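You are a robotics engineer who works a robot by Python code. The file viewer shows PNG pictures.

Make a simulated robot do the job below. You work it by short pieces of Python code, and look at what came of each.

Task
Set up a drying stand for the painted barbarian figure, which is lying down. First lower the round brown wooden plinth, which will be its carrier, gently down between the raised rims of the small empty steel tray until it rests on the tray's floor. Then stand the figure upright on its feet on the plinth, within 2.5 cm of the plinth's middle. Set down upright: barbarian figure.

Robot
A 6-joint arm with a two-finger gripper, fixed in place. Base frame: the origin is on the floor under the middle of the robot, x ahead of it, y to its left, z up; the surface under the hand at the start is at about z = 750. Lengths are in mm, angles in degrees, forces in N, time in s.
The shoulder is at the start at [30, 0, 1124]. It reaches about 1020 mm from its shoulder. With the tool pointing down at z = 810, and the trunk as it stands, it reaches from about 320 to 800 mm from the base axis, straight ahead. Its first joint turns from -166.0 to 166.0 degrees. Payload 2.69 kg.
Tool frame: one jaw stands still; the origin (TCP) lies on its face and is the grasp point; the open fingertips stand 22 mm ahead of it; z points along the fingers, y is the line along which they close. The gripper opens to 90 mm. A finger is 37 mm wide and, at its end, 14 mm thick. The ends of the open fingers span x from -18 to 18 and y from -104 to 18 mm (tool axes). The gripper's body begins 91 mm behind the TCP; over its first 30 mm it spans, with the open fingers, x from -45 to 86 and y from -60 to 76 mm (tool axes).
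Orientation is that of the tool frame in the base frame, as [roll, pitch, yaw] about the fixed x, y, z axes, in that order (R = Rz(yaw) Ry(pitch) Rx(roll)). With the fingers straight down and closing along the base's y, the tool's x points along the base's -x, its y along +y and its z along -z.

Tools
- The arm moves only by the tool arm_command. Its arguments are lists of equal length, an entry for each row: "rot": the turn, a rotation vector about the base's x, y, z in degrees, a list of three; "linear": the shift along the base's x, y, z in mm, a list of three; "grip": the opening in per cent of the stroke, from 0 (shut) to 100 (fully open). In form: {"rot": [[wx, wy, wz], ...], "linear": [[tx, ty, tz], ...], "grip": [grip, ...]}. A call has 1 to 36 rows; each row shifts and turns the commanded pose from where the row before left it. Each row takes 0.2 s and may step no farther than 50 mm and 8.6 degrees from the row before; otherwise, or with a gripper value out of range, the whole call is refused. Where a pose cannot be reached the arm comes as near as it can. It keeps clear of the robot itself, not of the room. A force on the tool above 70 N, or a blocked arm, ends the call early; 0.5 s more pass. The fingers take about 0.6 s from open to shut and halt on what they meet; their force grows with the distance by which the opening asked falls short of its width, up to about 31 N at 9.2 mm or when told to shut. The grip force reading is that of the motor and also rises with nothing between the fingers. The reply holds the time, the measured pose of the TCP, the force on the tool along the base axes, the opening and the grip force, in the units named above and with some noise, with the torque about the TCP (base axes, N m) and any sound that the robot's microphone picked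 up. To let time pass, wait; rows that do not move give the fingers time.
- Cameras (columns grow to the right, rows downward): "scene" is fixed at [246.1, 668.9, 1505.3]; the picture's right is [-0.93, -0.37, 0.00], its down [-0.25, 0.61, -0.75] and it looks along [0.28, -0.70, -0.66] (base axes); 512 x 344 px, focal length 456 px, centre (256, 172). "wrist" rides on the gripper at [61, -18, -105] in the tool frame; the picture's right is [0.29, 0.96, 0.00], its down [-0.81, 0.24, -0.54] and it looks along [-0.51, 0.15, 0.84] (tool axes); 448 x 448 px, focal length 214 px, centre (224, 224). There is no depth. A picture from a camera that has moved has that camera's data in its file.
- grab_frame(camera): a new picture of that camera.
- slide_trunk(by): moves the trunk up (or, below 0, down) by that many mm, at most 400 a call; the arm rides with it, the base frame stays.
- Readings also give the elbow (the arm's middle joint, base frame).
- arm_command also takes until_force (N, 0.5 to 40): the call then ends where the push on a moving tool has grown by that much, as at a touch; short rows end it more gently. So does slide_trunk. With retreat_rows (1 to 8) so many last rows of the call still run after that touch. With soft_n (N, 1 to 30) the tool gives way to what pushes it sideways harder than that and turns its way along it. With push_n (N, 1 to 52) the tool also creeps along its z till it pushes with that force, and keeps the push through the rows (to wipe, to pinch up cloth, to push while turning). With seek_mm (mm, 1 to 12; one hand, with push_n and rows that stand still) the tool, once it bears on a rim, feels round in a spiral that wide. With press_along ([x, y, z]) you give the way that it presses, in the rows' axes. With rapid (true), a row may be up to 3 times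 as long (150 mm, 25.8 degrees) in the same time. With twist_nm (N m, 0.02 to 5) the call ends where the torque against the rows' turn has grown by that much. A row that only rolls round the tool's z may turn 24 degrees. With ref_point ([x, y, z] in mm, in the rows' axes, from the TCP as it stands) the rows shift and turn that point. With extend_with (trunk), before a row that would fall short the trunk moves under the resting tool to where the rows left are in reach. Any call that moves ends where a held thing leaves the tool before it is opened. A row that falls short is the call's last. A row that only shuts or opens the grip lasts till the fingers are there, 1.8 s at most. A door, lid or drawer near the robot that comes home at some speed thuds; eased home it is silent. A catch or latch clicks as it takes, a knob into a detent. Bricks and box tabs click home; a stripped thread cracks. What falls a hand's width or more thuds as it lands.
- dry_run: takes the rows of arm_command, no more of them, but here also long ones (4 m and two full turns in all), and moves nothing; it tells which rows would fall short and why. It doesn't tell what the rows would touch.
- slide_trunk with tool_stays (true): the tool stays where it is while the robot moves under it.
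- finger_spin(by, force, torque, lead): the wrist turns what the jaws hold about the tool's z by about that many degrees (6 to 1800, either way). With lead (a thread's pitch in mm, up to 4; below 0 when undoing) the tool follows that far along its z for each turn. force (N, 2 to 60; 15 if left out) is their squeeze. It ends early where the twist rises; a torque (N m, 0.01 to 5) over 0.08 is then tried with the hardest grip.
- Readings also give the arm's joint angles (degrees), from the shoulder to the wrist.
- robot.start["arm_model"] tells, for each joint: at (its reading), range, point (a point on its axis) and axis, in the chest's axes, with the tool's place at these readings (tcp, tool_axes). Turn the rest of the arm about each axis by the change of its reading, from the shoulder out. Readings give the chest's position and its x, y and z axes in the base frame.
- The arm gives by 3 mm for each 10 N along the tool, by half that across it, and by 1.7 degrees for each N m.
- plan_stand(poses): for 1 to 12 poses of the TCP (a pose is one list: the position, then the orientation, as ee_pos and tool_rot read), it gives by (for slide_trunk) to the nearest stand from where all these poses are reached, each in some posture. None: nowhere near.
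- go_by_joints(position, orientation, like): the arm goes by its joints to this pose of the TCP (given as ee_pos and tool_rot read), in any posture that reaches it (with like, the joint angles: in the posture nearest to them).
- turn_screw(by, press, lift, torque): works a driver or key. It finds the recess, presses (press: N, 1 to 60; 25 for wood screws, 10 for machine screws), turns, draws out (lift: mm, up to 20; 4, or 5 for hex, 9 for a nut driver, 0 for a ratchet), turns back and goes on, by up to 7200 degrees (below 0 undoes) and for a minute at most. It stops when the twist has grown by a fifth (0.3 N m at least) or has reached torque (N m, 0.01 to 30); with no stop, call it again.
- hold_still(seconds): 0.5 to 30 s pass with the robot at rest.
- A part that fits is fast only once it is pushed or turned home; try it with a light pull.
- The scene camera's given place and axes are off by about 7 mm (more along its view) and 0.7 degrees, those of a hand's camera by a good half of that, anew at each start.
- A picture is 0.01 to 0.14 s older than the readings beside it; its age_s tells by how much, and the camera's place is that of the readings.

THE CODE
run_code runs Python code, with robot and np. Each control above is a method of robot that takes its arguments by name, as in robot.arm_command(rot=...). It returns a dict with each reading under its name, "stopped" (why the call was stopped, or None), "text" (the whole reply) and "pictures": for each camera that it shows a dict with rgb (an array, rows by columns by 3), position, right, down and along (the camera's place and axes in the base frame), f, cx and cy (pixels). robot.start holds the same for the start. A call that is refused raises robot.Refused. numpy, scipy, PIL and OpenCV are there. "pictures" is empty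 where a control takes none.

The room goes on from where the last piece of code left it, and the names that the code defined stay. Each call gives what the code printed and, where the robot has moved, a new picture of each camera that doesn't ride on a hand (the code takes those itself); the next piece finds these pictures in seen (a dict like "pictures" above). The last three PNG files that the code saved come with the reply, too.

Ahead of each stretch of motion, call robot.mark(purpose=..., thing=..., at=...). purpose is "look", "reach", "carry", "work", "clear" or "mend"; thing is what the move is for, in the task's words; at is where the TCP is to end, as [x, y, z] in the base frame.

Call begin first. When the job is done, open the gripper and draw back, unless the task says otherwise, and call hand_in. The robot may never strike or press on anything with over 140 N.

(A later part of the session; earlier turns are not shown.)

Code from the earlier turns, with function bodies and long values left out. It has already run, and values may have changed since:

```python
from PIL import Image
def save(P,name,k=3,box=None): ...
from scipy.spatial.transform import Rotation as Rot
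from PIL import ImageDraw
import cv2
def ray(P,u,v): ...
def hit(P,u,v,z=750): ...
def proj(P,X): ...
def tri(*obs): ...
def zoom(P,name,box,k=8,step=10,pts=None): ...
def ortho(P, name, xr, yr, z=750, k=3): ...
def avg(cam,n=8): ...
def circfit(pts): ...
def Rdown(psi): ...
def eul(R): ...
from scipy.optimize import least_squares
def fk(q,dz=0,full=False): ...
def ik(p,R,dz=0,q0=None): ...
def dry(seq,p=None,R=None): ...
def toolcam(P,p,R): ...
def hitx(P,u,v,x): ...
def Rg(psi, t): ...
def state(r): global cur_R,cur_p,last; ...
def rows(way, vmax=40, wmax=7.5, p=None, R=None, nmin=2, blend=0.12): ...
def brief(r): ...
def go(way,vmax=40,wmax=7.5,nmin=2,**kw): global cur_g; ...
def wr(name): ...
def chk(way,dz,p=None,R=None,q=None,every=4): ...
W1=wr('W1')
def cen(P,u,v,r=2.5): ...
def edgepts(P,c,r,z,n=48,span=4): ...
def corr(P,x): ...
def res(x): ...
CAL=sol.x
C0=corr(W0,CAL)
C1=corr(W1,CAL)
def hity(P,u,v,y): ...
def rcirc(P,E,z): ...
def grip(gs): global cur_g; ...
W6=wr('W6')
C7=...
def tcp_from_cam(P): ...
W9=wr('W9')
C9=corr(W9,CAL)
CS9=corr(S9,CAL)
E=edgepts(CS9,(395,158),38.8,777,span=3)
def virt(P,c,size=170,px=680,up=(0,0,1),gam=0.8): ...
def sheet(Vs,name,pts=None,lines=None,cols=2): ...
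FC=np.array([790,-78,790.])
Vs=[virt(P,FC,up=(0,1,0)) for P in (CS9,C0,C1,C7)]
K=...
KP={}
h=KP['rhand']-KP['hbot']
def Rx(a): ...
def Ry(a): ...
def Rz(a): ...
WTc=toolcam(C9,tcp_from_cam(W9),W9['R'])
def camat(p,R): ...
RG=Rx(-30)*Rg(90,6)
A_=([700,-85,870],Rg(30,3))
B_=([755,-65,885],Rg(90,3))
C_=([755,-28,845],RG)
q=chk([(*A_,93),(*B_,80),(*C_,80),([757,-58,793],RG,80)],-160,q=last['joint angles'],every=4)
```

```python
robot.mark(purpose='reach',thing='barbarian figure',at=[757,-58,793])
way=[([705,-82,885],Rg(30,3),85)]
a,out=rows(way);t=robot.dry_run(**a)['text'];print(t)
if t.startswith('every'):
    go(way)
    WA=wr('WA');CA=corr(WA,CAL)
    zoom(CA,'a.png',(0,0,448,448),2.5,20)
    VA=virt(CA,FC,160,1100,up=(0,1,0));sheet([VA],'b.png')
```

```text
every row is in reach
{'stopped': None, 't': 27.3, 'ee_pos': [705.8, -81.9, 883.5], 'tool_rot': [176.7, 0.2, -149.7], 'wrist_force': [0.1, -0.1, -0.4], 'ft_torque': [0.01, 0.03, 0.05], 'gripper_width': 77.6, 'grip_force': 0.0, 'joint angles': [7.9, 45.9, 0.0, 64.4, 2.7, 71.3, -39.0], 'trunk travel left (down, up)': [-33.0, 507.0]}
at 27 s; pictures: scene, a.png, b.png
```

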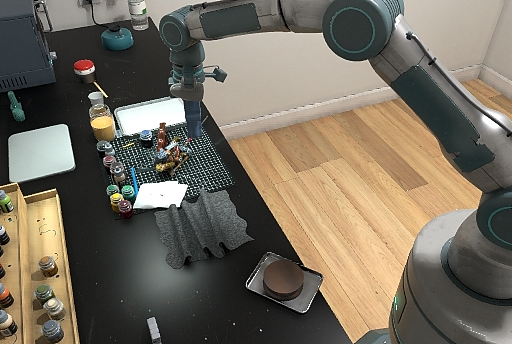

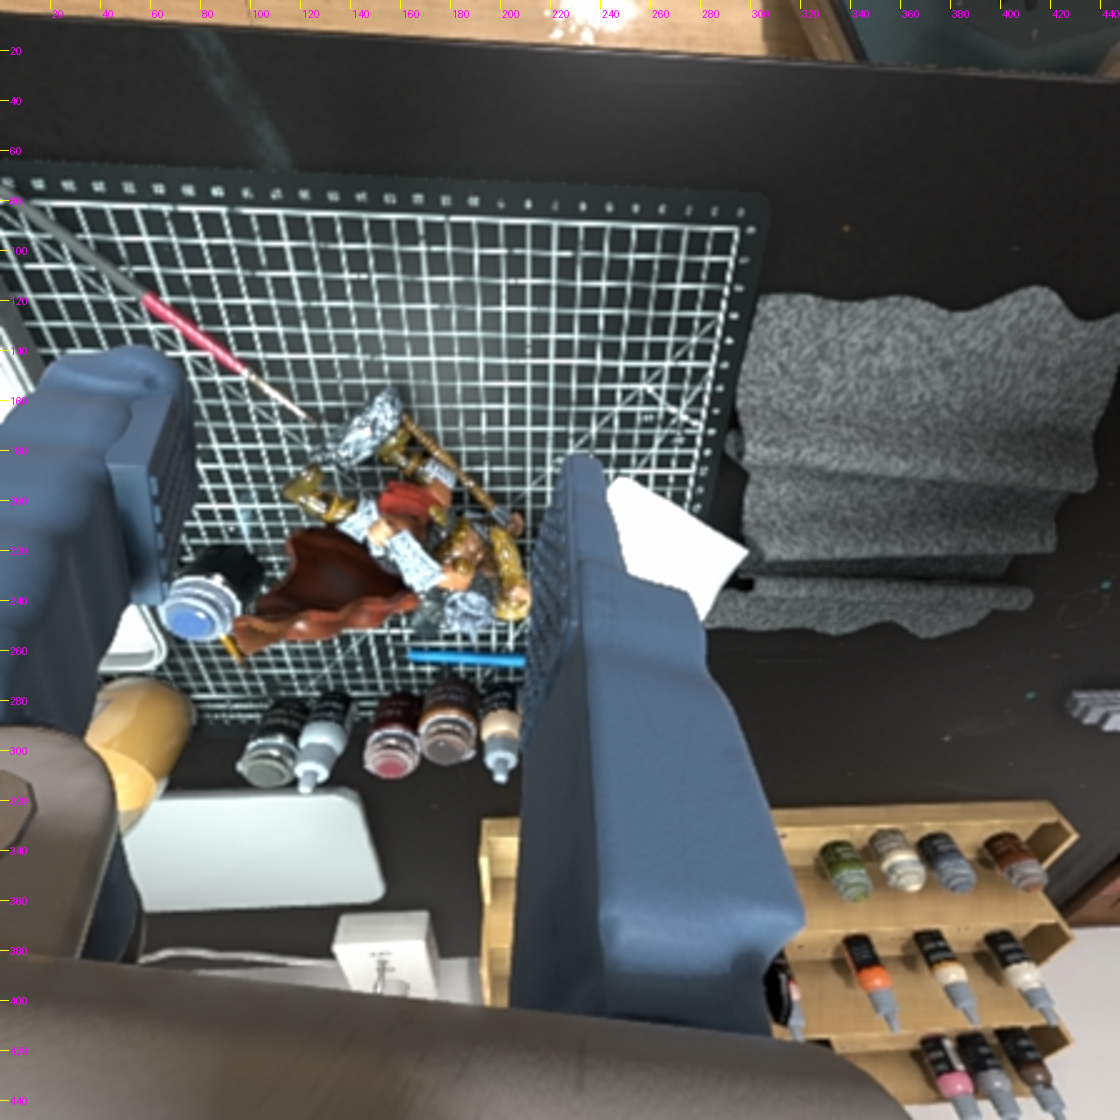

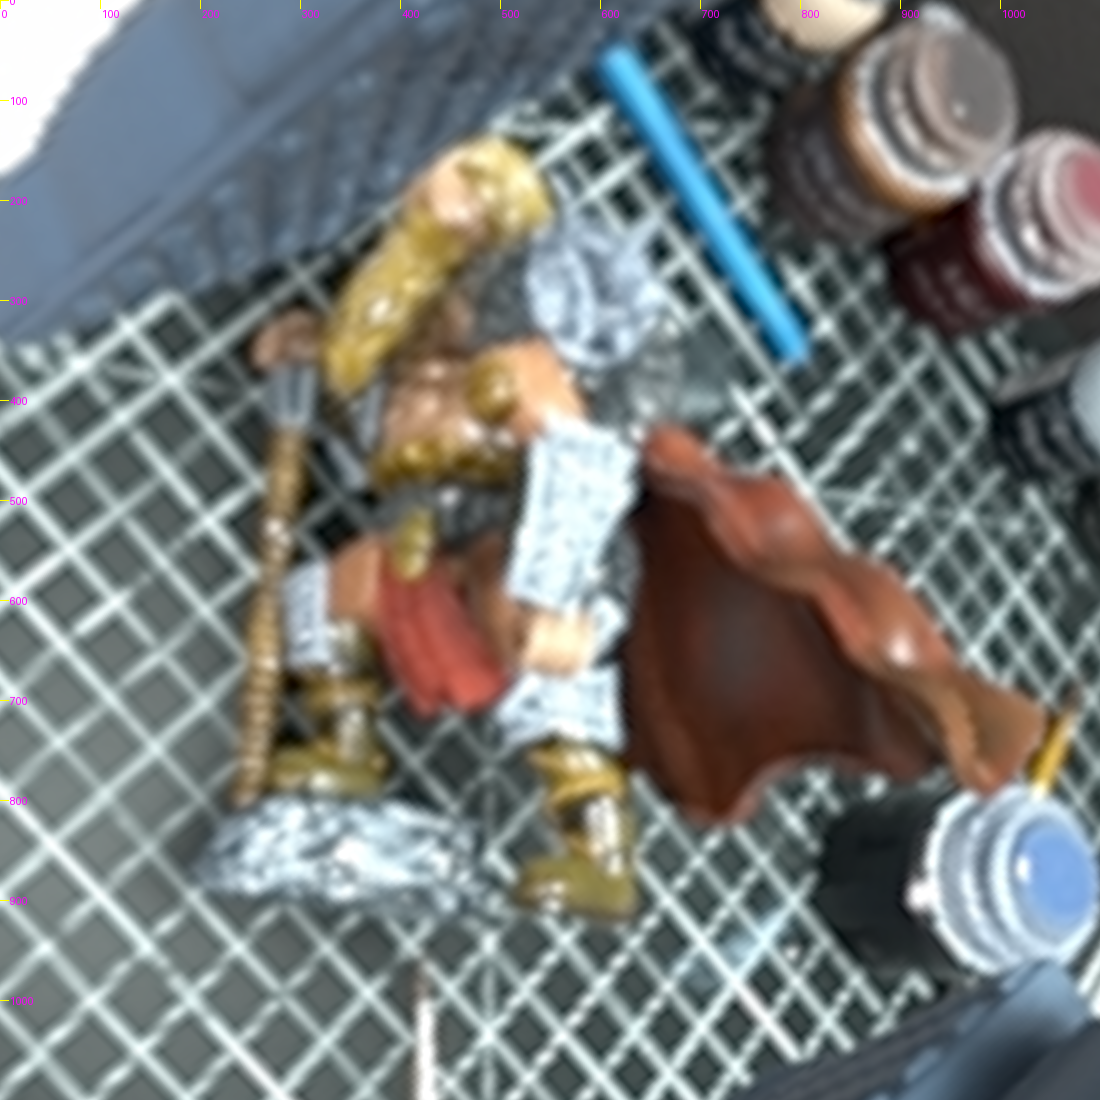

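```python
way=[([755,-62,892],Rg(90,3),85)]
a,out=rows(way);t=robot.dry_run(**a)['text'];print(t)
if t.startswith('every'):
    go(way)
    WB=wr('WB');CB=corr(WB,CAL)
    zoom(CB,'a.png',(0,0,448,448),2.5,20)
    VB=virt(CB,FC,160,1100,up=(0,1,0));sheet([VB],'b.png');print(CA['position'],CB['position'])
```

```text
every row is in reach
{'stopped': None, 't': 30.0, 'ee_pos': [755.2, -61.0, 892.9], 'tool_rot': [177.0, 0.1, -90.3], 'wrist_force': [-0.5, -0.3, 0.4], 'ft_torque': [0.02, 0.0, 0.0], 'gripper_width': 77.6, 'grip_force': 0.0, 'joint angles': [4.8, 56.5, 0.0, 42.7, -0.1, 83.5, -94.5], 'trunk travel left (down, up)': [-33.0, 507.0]}
[ 664.21966838 -130.33913704  988.87463897] [ 776.95244584 -121.70832526  995.85398214]
at 30 s; pictures: scene, a.png, b.png
```

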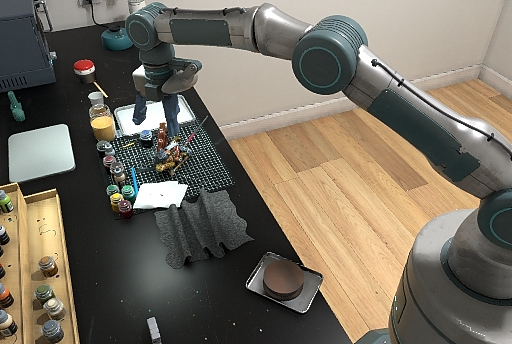

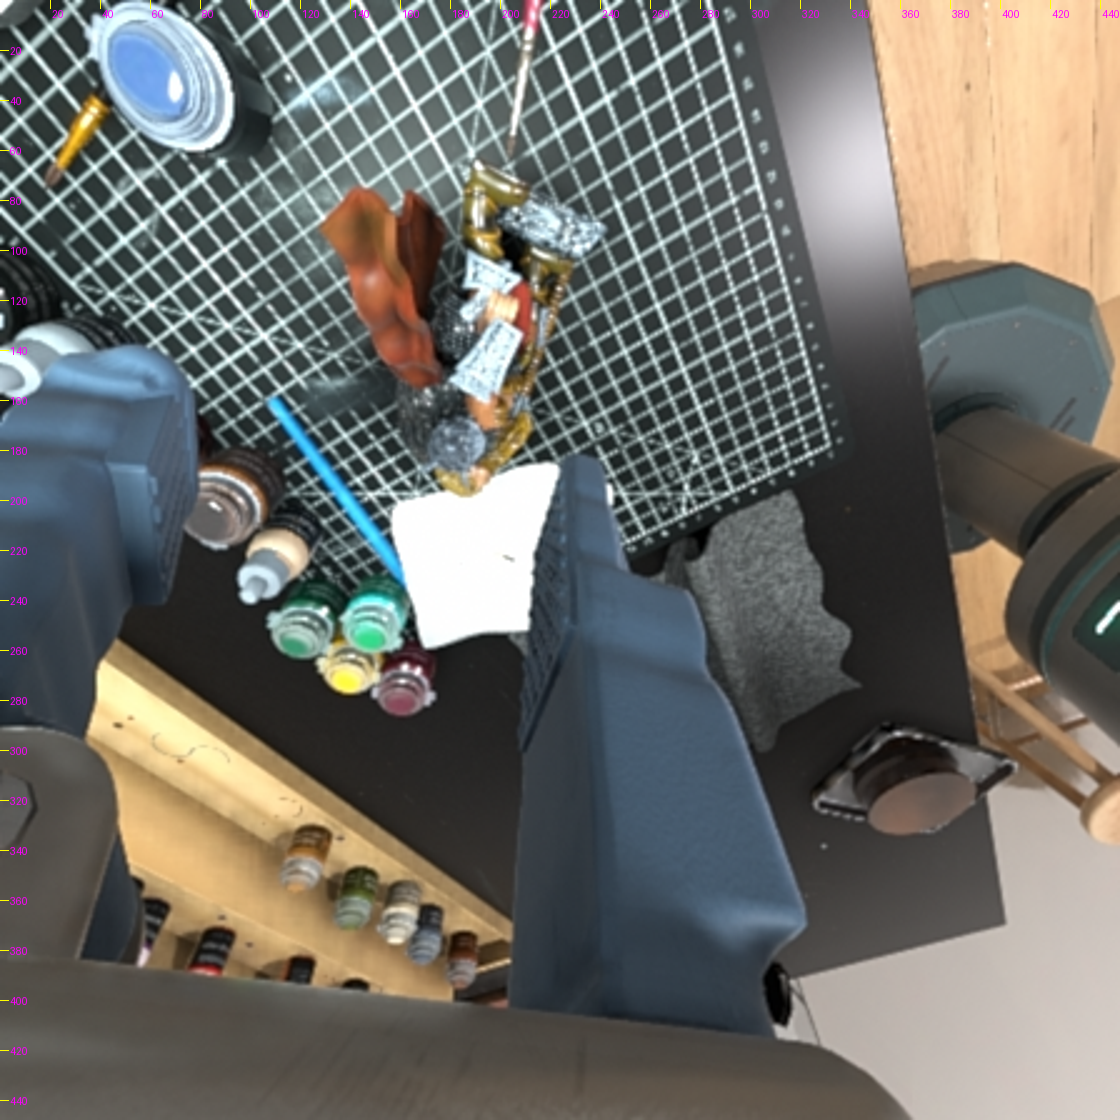

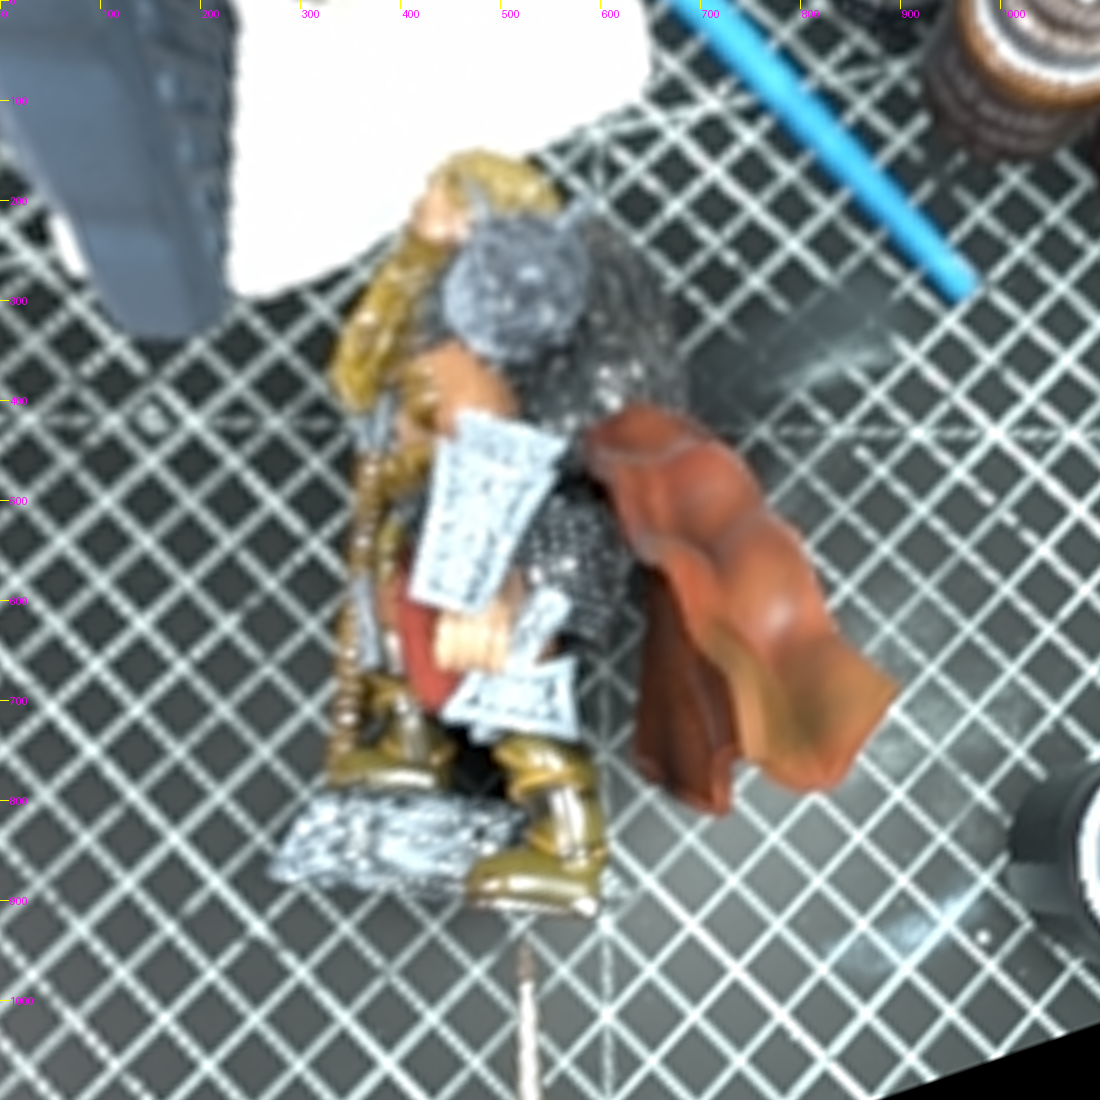

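```python
from scipy.ndimage import map_coordinates, gaussian_filter
def gray(P): return np.asarray(P['rgb'],float).mean(2)
def pert(P,x):
    Q=dict(P);Q['position']=P['position']+x[:3];D=Rot.from_rotvec(x[3:6],degrees=True)
    for k in('right','down','along'):Q[k]=D.apply(P[k])
    return Q
def samp(P,X,g=None):
    uv=proj(P,X);return map_coordinates(gray(P) if g is None else g,[uv[...,1]-.5,uv[...,0]-.5],order=1,cval=np.nan)
# grid frequency / phase in view A
xs,ys=np.meshgrid(np.arange(660,740,.5),np.arange(-110,-40,.5),indexing='ij');X=np.stack([xs,ys,np.full_like(xs,752.5)],-1)
for nm,P in(('A',CA),('B',CB)):
    I=samp(P,X);I=np.nan_to_num(I-np.nanmean(I));out=[]
    for a0 in(45,135):
        best=max(((abs((I*np.exp(-2j*np.pi*((xs-700)*np.cos(np.radians(a))+(ys+75)*np.sin(np.radians(a)))/p)).sum()),a,p) for a in np.arange(a0-6,a0+6,.25) for p in np.arange(9,11,.05)))
        _,a,p=best;ph=np.angle((I*np.exp(-2j*np.pi*((xs-700)*np.cos(np.radians(a))+(ys+75)*np.sin(np.radians(a)))/p)).sum())
        out.append((a,round(p,2),round(-ph/2/np.pi*p,2)))
    print(nm,out)
ortho(CA,'a.png',(600,920),(-240,60),752.5,3);ortho(CB,'b.png',(600,920),(-240,60),752.5,3)
```

```text
A [(np.float64(44.75), np.float64(10.0), np.float64(-0.13)), (np.float64(135.25), np.float64(10.0), np.float64(-3.96))]
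B [(np.float64(45.0), np.float64(9.9), np.float64(0.97)), (np.float64(135.25), np.float64(9.9), np.float64(-3.31))]
at 30 s; pictures: a.png, b.png
```

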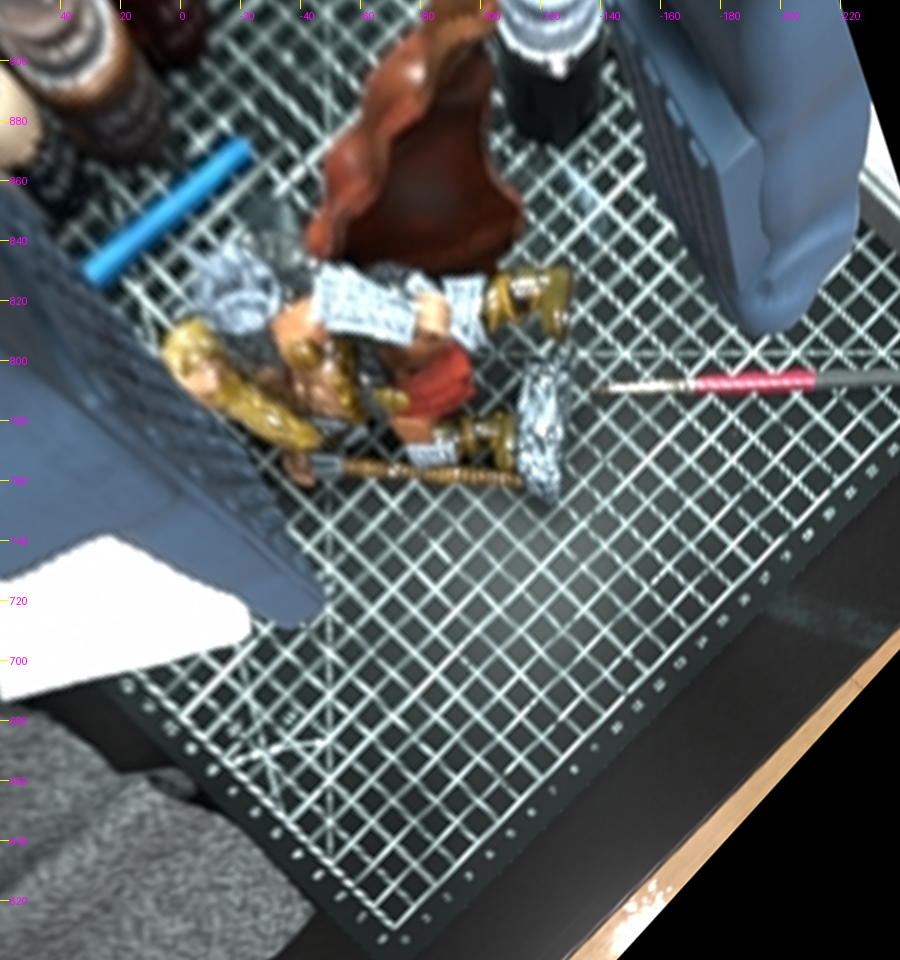

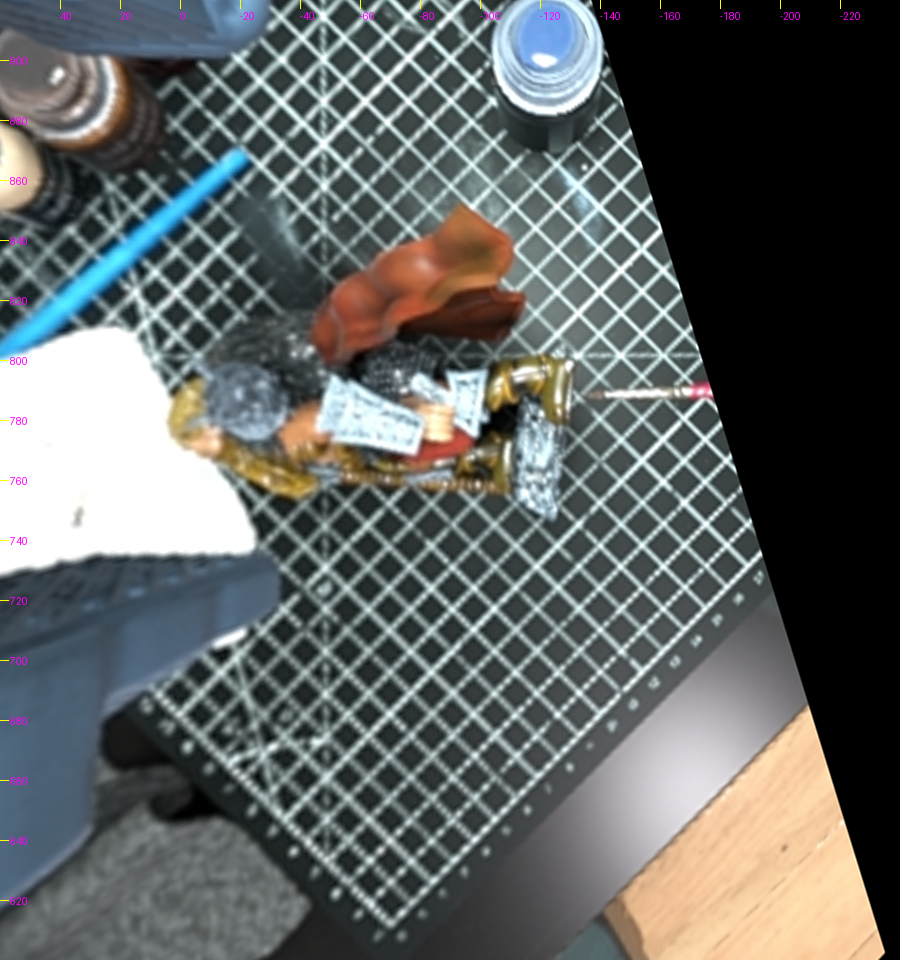

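```python
ZM=751.5;ga=np.radians(45.05);g1=np.array([np.cos(ga),np.sin(ga),0]);g2=np.array([-np.sin(ga),np.cos(ga),0]);GO=np.array([700,-75,ZM])+0.4*g1-3.6*g2
def gridfit(P,verbose=True):
    g=gray(P);Q=P;x=np.zeros(6)
    t=np.arange(-5,5,.5)+.25;a,b=np.meshgrid(t,t,indexing='ij')
    for it in range(3):
        XX=[];UV=[]
        for i in range(-5,16):
            for j in range(-20,7):
                c=GO+10*i*g1+10*j*g2
                if (c-Q['position'])@Q['along']<20: continue
                I=samp(Q,c+a[...,None]*g1+b[...,None]*g2,g)
                if np.isnan(I).any() or I.std()<10: continue
                I=I-I.mean();f1=(I*np.exp(-2j*np.pi*a/10)).mean();f2=(I*np.exp(-2j*np.pi*b/10)).mean()
                d1=-np.angle(f1)/2/np.pi*10;d2=-np.angle(f2)/2/np.pi*10
                M=np.maximum(np.exp(-(a-d1)**2/1.6),np.exp(-(b-d2)**2/1.6));cc=np.corrcoef(M.ravel(),I.ravel())[0,1]
                if cc>0.85 and max(abs(d1),abs(d2))<(3.5 if it==0 else 1): XX.append(c);UV.append(proj(Q,c+d1*g1+d2*g2))
        XX=np.array(XX);UV=np.array(UV)
        if len(XX)<8: print('few',len(XX));return P
        s=least_squares(lambda x:np.r_[(proj(pert(P,x),XX)-UV).ravel()/0.2,x[:3]/1.5,x[3:]/0.3],x,loss='soft_l1');x=s.x;Q=pert(P,x)
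    if verbose: print(len(XX),x.round(2),'rms',np.sqrt(np.mean((s.fun[:-6]*.2)**2)).round(2))
    return Q
GA=gridfit(CA);GB=gridfit(CB);G0=gridfit(C0);G1=gridfit(C1);G7=gridfit(C7);G9=gridfit(C9)
FC2=np.array([782,-108,778.])
VA2=virt(GA,FC2,80,800,up=(0,1,0));VB2=virt(GB,FC2,80,800,up=(0,1,0));sheet([VA2,VB2],'a.png')
FC3=np.array([785,-52,790.])
VA3=virt(GA,FC3,80,800,up=(0,1,0));VB3=virt(GB,FC3,80,800,up=(0,1,0));sheet([VA3,VB3],'b.png')
V72=virt(G7,FC2,80,800,up=(0,1,0));V92=virt(G9,FC2,80,800,up=(0,1,0));sheet([V72,V92],'c.png')
```

```text
180 [ 0.82 -1.13 -0.91  0.41  0.19 -0.03] rms 0.2
218 [ 1.65 -0.67 -0.02 -0.08  0.35 -0.13] rms 0.16
few 5
47 [ 0.37 -0.39 -0.99  0.26  0.05 -0.09] rms 0.14
few 0
few 0
at 30 s; pictures: a.png, b.png, c.png
```

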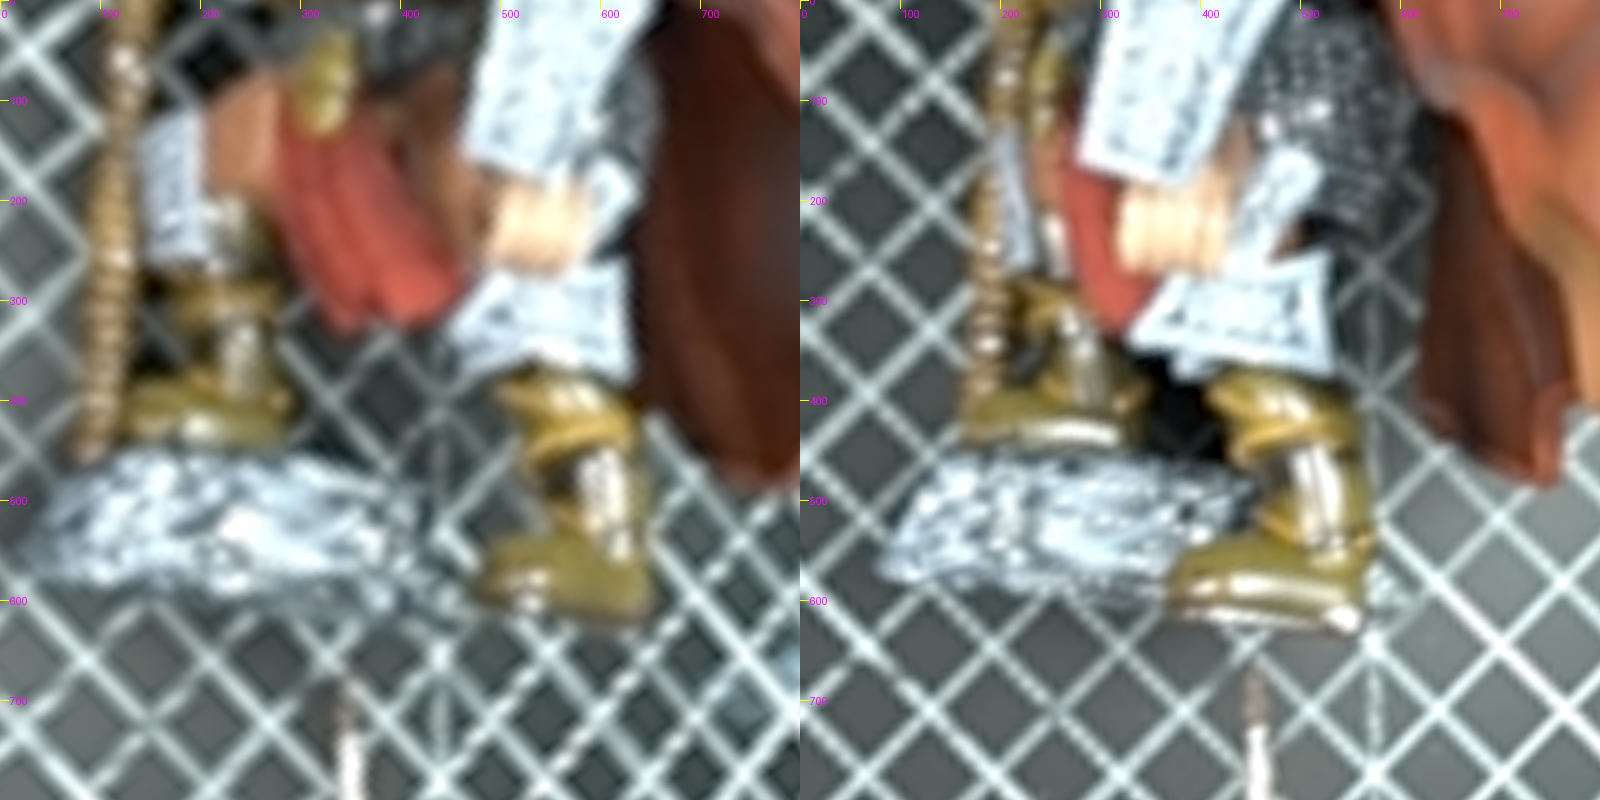

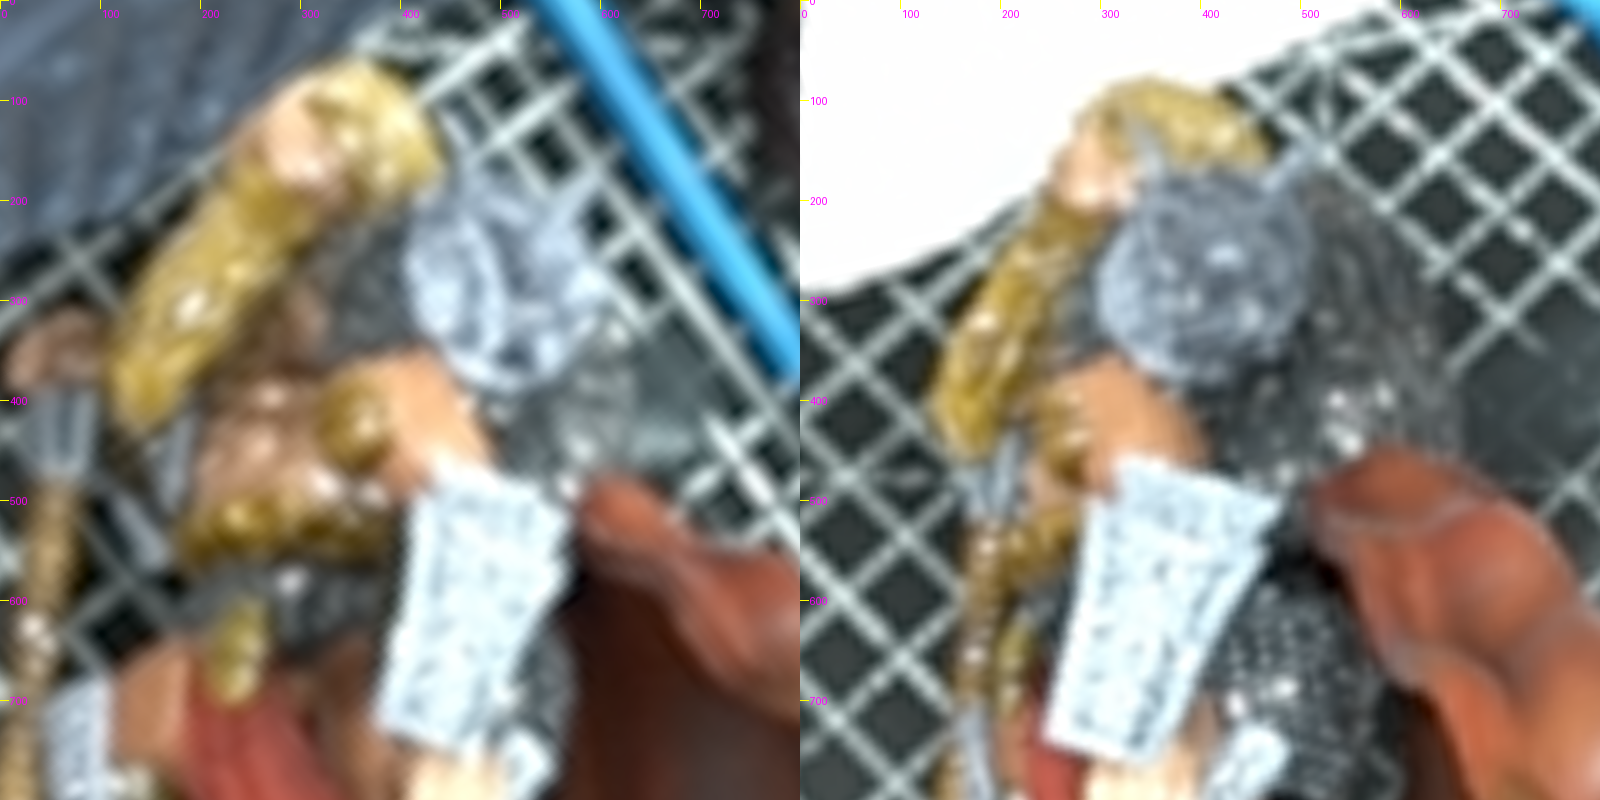

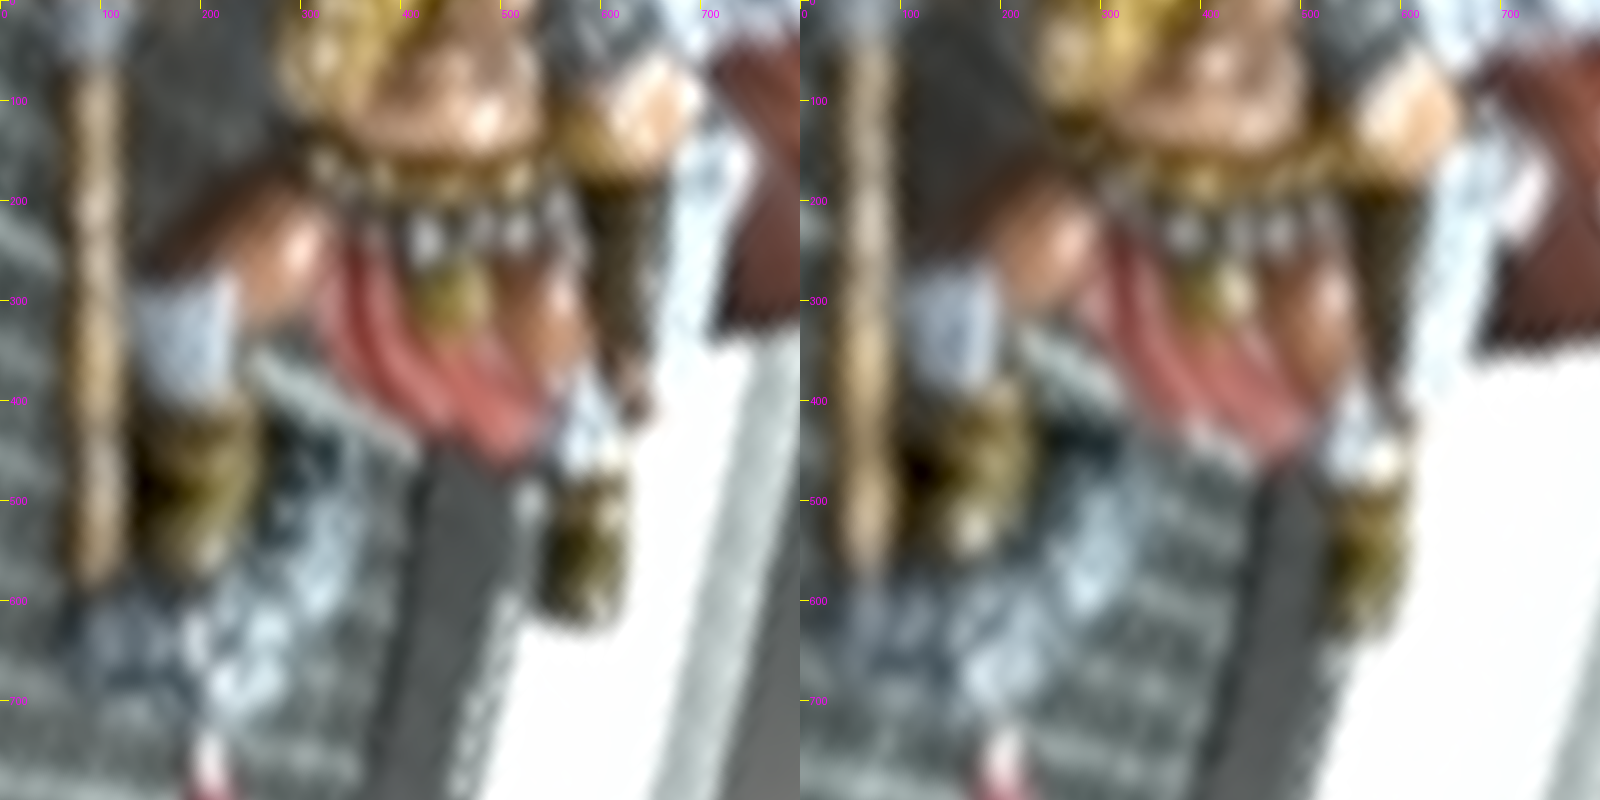

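```python
L={'ltoe':((478,603),(370,612)),'lheel':((645,626),(560,633)),'rockF':((25,570),(80,580)),'rockM':((330,615),(300,603)),'rockM2':((200,595),(190,590)),'rtoe':((130,443),(165,443)),'rheel':((283,450),(340,453)),
'brBL':((466,155),(280,160)),'brBR':((555,180),(385,185)),'buckle':((327,85),(245,85)),'fist':((540,228),(372,230)),'kneeR':((632,375),(532,368)),'kneeL':((445,335),(330,340)),'kneeTR':((622,255),(525,255)),'rknee':((172,190),(212,200)),'loin':((345,335),(315,335))}
L3={'brTL':((440,460),(320,455)),'brTR':((570,505),(480,505)),'spike':((610,155),(520,140)),'caperoot':((582,505),(510,495)),'beard':((135,430),(168,455)),'pad':((505,285),(405,275)),'face':((298,150),(295,170)),'headtop':((350,60),(355,78)),'ferrule':((58,485),(190,518))}
M={}
for n,(a,b) in L.items(): M[n],er=tri((VA2,*a),(VB2,*b));print(n,M[n],er)
for n,(a,b) in L3.items(): M[n],er=tri((VA3,*a),(VB3,*b));print(n,M[n],er)
VA=virt(GA,FC,160,1100,up=(0,1,0));VB=virt(GB,FC,160,1100,up=(0,1,0))
Pp=np.array([M[k] for k in('ltoe','lheel','rockF','rockM','rockM2')]);c=Pp.mean(0);u=np.linalg.svd(Pp-c)[2][2];u*=np.sign(u[1]);print(u,(Pp-c)@u)
# plane through camera A and the sole line
o,d1=ray(VA2,25,572);_,d2=ray(VA2,645,626);n=np.cross(d1,d2);n/=np.linalg.norm(n);print(n*np.sign(n[1]),(GA['position']-c)@u,(GB['position']-c)@u)
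sheet([virt(GA,FC2+[0,-18,0],70,800,up=(0,1,0),gam=1.2),virt(G0,FC2+[0,-18,0],70,800,up=(0,1,0),gam=1.2)],'a.png',pts=Pp)
```

```text
ltoe [ 779.  -128.5  798.1] [0.0, 0.0]
lheel [ 796.  -130.4  800.2] [0.1, 0.1]
rockF [ 748.3 -125.6  763.2] [0.6, 0.6]
rockM [ 772.2 -128.8  781.7] [0.7, 0.7]
rockM2 [ 761.  -127.3  776.3] [0.3, 0.3]
rtoe [ 757.6 -112.1  766.9] [0.3, 0.3]
rheel [ 775.8 -112.5  764.2] [0.2, 0.2]
brBL [771.2 -89.5 809.3] [0.2, 0.2]
brBR [780.2 -91.3 809.6] [0.2, 0.2]
buckle [767.1 -79.5 790.7] [0.6, 0.6]
fist [779.1 -95.4 808.8] [0.0, 0.0]
kneeR [ 793.4 -106.9  802.2] [0.2, 0.2]
kneeL [ 775.3 -104.   798.4] [0.1, 0.1]
kneeTR [792.8 -96.1 801.6] [0.4, 0.4]
rknee [762.3 -86.3 766. ] [0.3, 0.3]
loin [ 773.6 -102.1  782.1] [0.3, 0.3]
brTL [777.3 -64.5 809.8] [0.4, 0.4]
brTR [791.4 -67.7 809.7] [0.8, 0.8]
spike [795.4 -32.5 812. ] [1.1, 1.1]
caperoot [794.3 -66.5 807.6] [0.5, 0.5]
beard [761.3 -55.3 779. ] [0.7, 0.7]
pad [784.9 -46.3 809.3] [0.1, 0.1]
face [774.1 -26.2 788. ] [0.2, 0.2]
headtop [780.3 -14.8 787.7] [0.2, 0.2]
ferrule [762.3 -55.7 757.9] [0.3, 0.3]
[ 0.12771446  0.99104375 -0.03900384] [ 0.05295018  0.25920479  0.36737718 -0.47315829 -0.20637387]
[0.06932644 0.99617363 0.05321595] -24.851525955142566 -1.6391882128553894
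at 30 s; pictures: a.png
```

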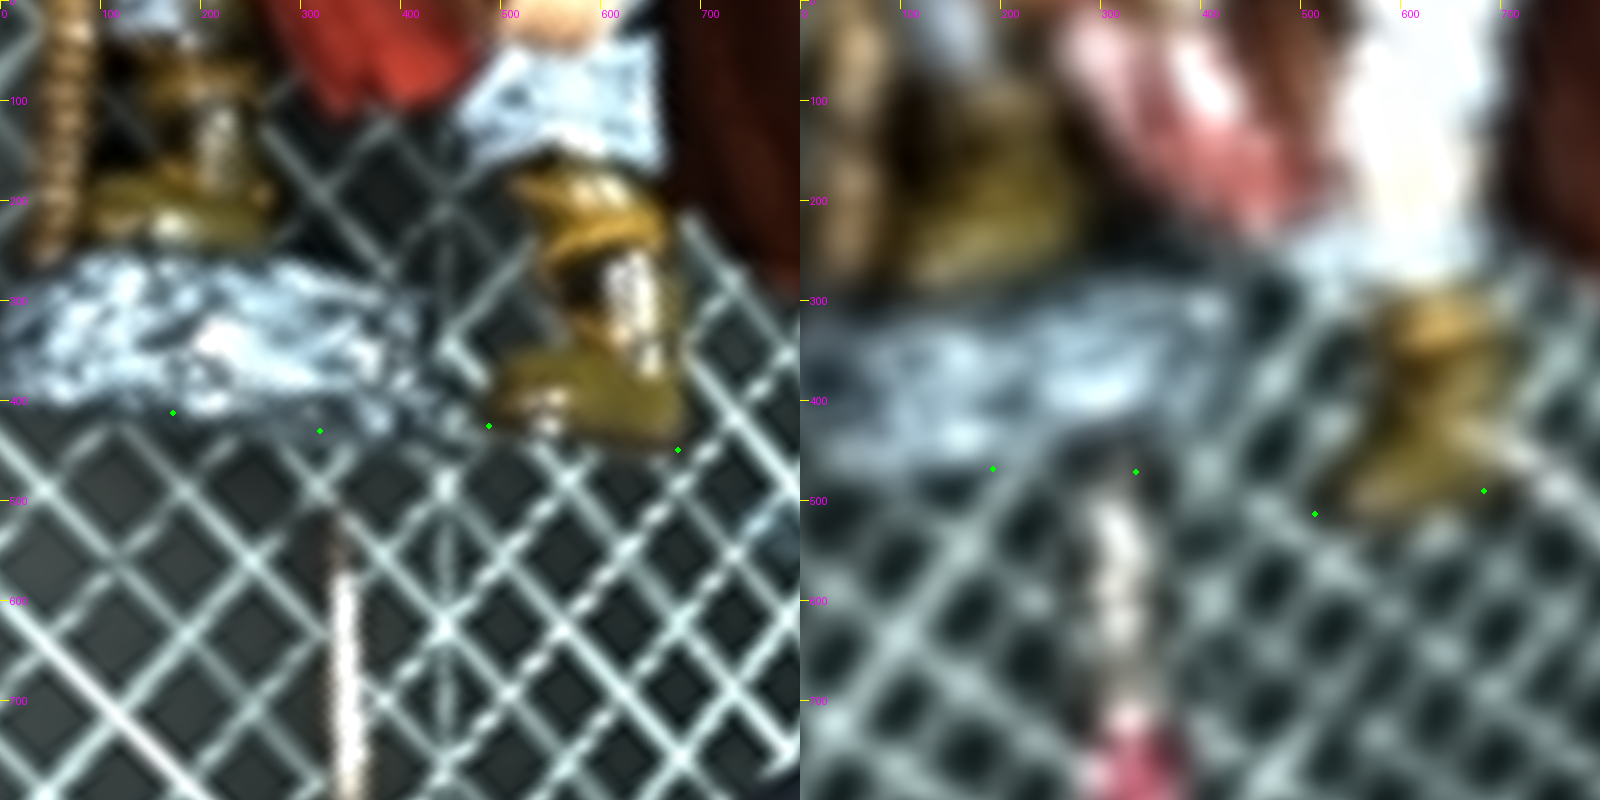

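```python
def side(P,x0,k=6):
    ys=np.arange(-125,-35,1/k);zs=np.arange(-60,35,1/k);Z,Y=np.meshgrid(zs,ys,indexing='ij')
    uv=proj(WTc,np.stack([np.full_like(Y,x0),Y,Z],-1))
    im=cv2.remap(np.asarray(P['rgb']).astype(np.float32),(uv[...,0]-.5).astype(np.float32),(uv[...,1]-.5).astype(np.float32),cv2.INTER_CUBIC)
    im=Image.fromarray((255*(np.clip(im,0,255)/255)**.7).astype(np.uint8));d=ImageDraw.Draw(im)
    for y in range(-120,-35,10): d.text(((y+125)*k,8),str(y),fill=(255,0,255));d.line([((y+125)*k,0),((y+125)*k,8)],fill=(255,255,0))
    for z in range(-50,35,10): d.text((10,(z+60)*k-5),str(z),fill=(255,0,255));d.line([(0,(z+60)*k),(8,(z+60)*k)],fill=(255,255,0))
    return im
ims=[side(P,14) for P in(W1,WA,W6)];im=Image.new('RGB',(540*3,570))
for i,t in enumerate(ims): im.paste(t,(540*i,0))
im.save('a.png');print(WTc['position'])
SB=avg('scene');zoom(SB,'b.png',(120,60,220,180),9)
```

```text
[  60.7271731   -14.15887431 -104.36614921]
at 30 s; pictures: a.png, b.png
```

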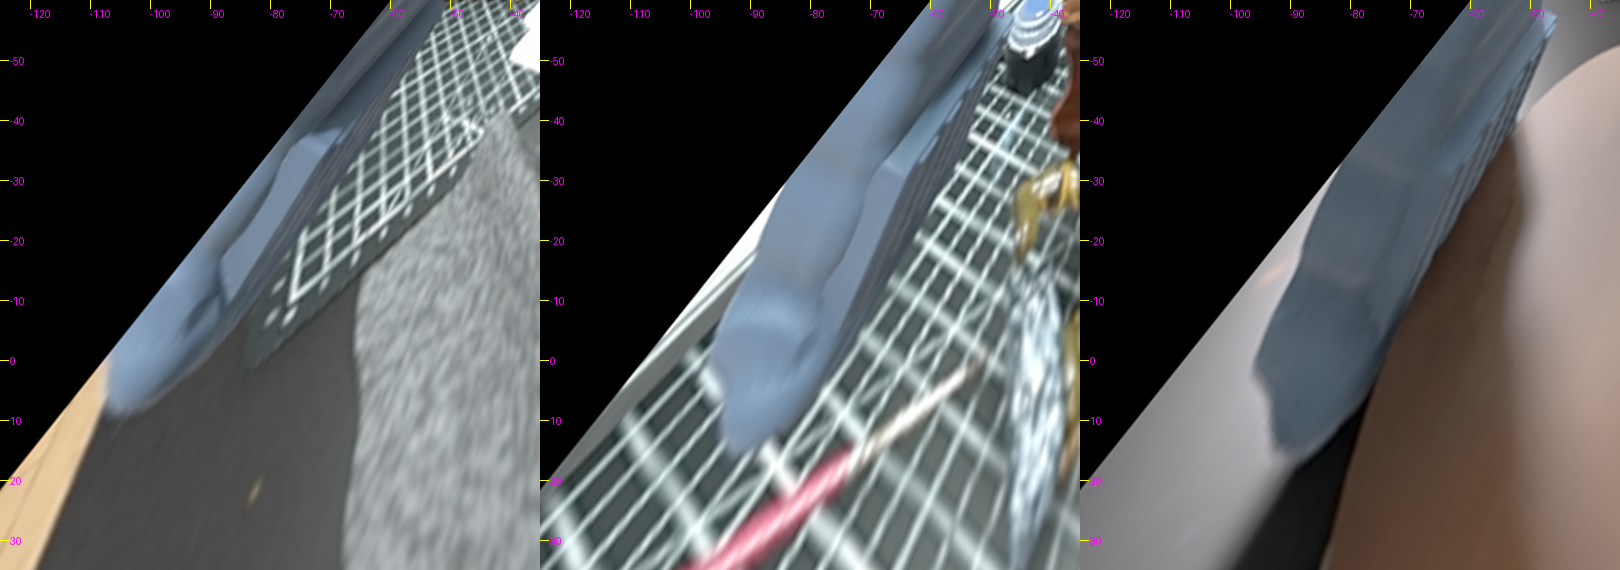

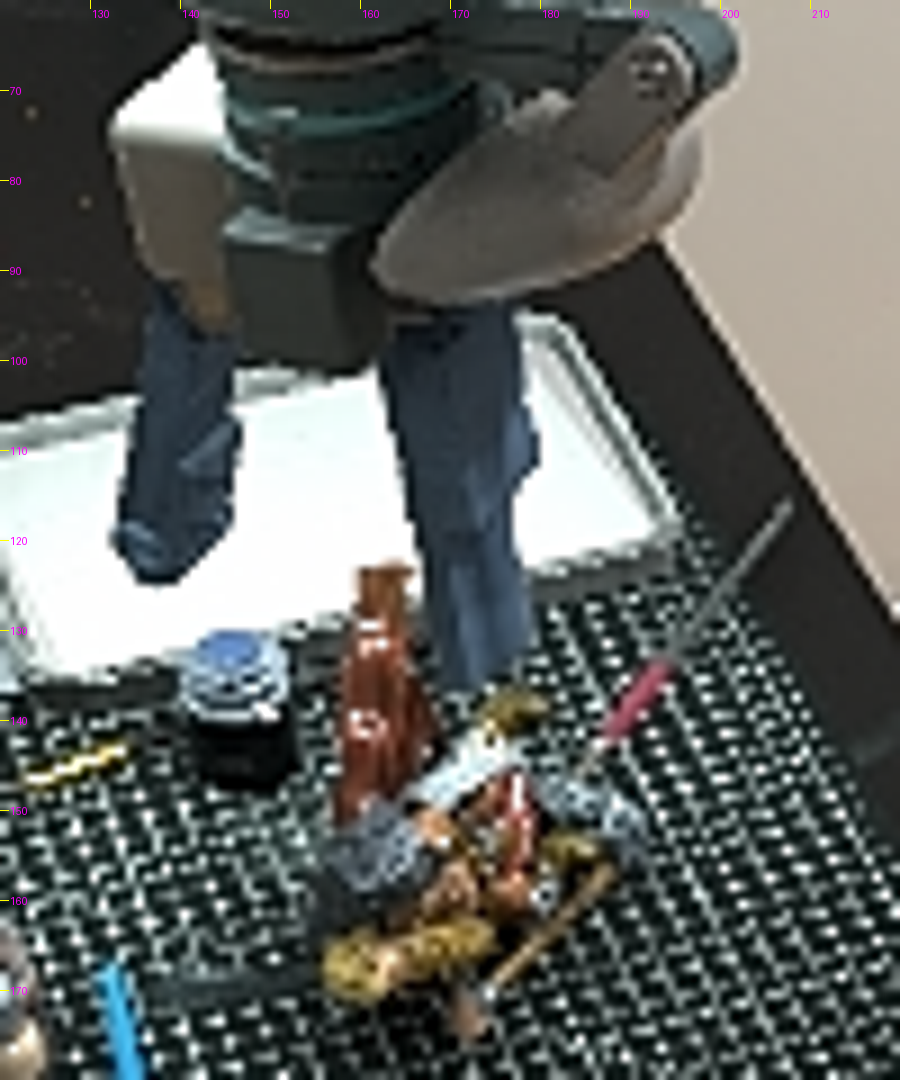

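```python
RG=Rz(-3)*Rx(-25)*Rg(90,3);PG=np.array([754,-41,788.5]);aG=RG.apply([0,0,1])
U0=np.array([0.118,0.9925,-0.03]);U0/=np.linalg.norm(U0)
def upright(u):
    ax=np.cross(u,[0,0,1]);return Rot.from_rotvec(ax/np.linalg.norm(ax)*np.arccos(u[2]))
qg,er=ik(PG,RG,-160,last['joint angles']);print(qg,er)
for phi in(0,10,25,40):
    RF=Rz(phi)*upright(U0)*RG;print(phi,ik(np.array([375,156,862]),RF,-160,[7,25,0,135,66,66,-156]))
robot.mark(purpose='reach',thing='barbarian figure',at=PG.tolist())
way=[(PG-62*aG,RG,79)]
a,out=rows(way,vmax=22,wmax=6);t=robot.dry_run(**a)['text'];print(t)
if t.startswith('every'):
    go(way,vmax=22,wmax=6)
    WC=wr('WC');CC=corr(WC,CAL);GC=gridfit(CC)
    zoom(CC,'a.png',(0,0,448,448),2.5,20)
    VC=virt(GC,FC,160,1100,up=(0,1,0));sheet([VC],'b.png',pts=list(M.values()))
```

```text
[ -4.5  64.    0.   48.  -25.1  76.2 -74. ] 0.0
0 (array([  10.8,   25.6,    0. ,  141.9,   79.3,   68.4, -169.4]), 0.0)
10 (array([   9.7,   27.9,    0. ,  135.7,   69.6,   71.5, -166.1]), 0.0)
25 (array([   6.8,   31.6,    0. ,  126.7,   57.3,   77.5, -162.9]), 0.0)
40 (array([   2.9,   35.2,    0. ,  118. ,   46.9,   84.1, -161.8]), 0.0)
every row is in reach
{'stopped': None, 't': 32.0, 'ee_pos': [757.2, -14.9, 843.6], 'tool_rot': [177.0, -25.4, -92.8], 'wrist_force': [0.1, 0.9, 0.1], 'ft_torque': [-0.02, 0.02, -0.02], 'gripper_width': 71.8, 'grip_force': 0.1, 'joint angles': [-6.6, 61.1, 0.0, 44.7, -24.7, 82.3, -74.8], 'trunk travel left (down, up)': [-33.0, 507.0]}
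221 [ 2.12 -0.7   0.09 -0.1   0.19 -0.31] rms 0.19
at 32 s; pictures: scene, a.png, b.png
```

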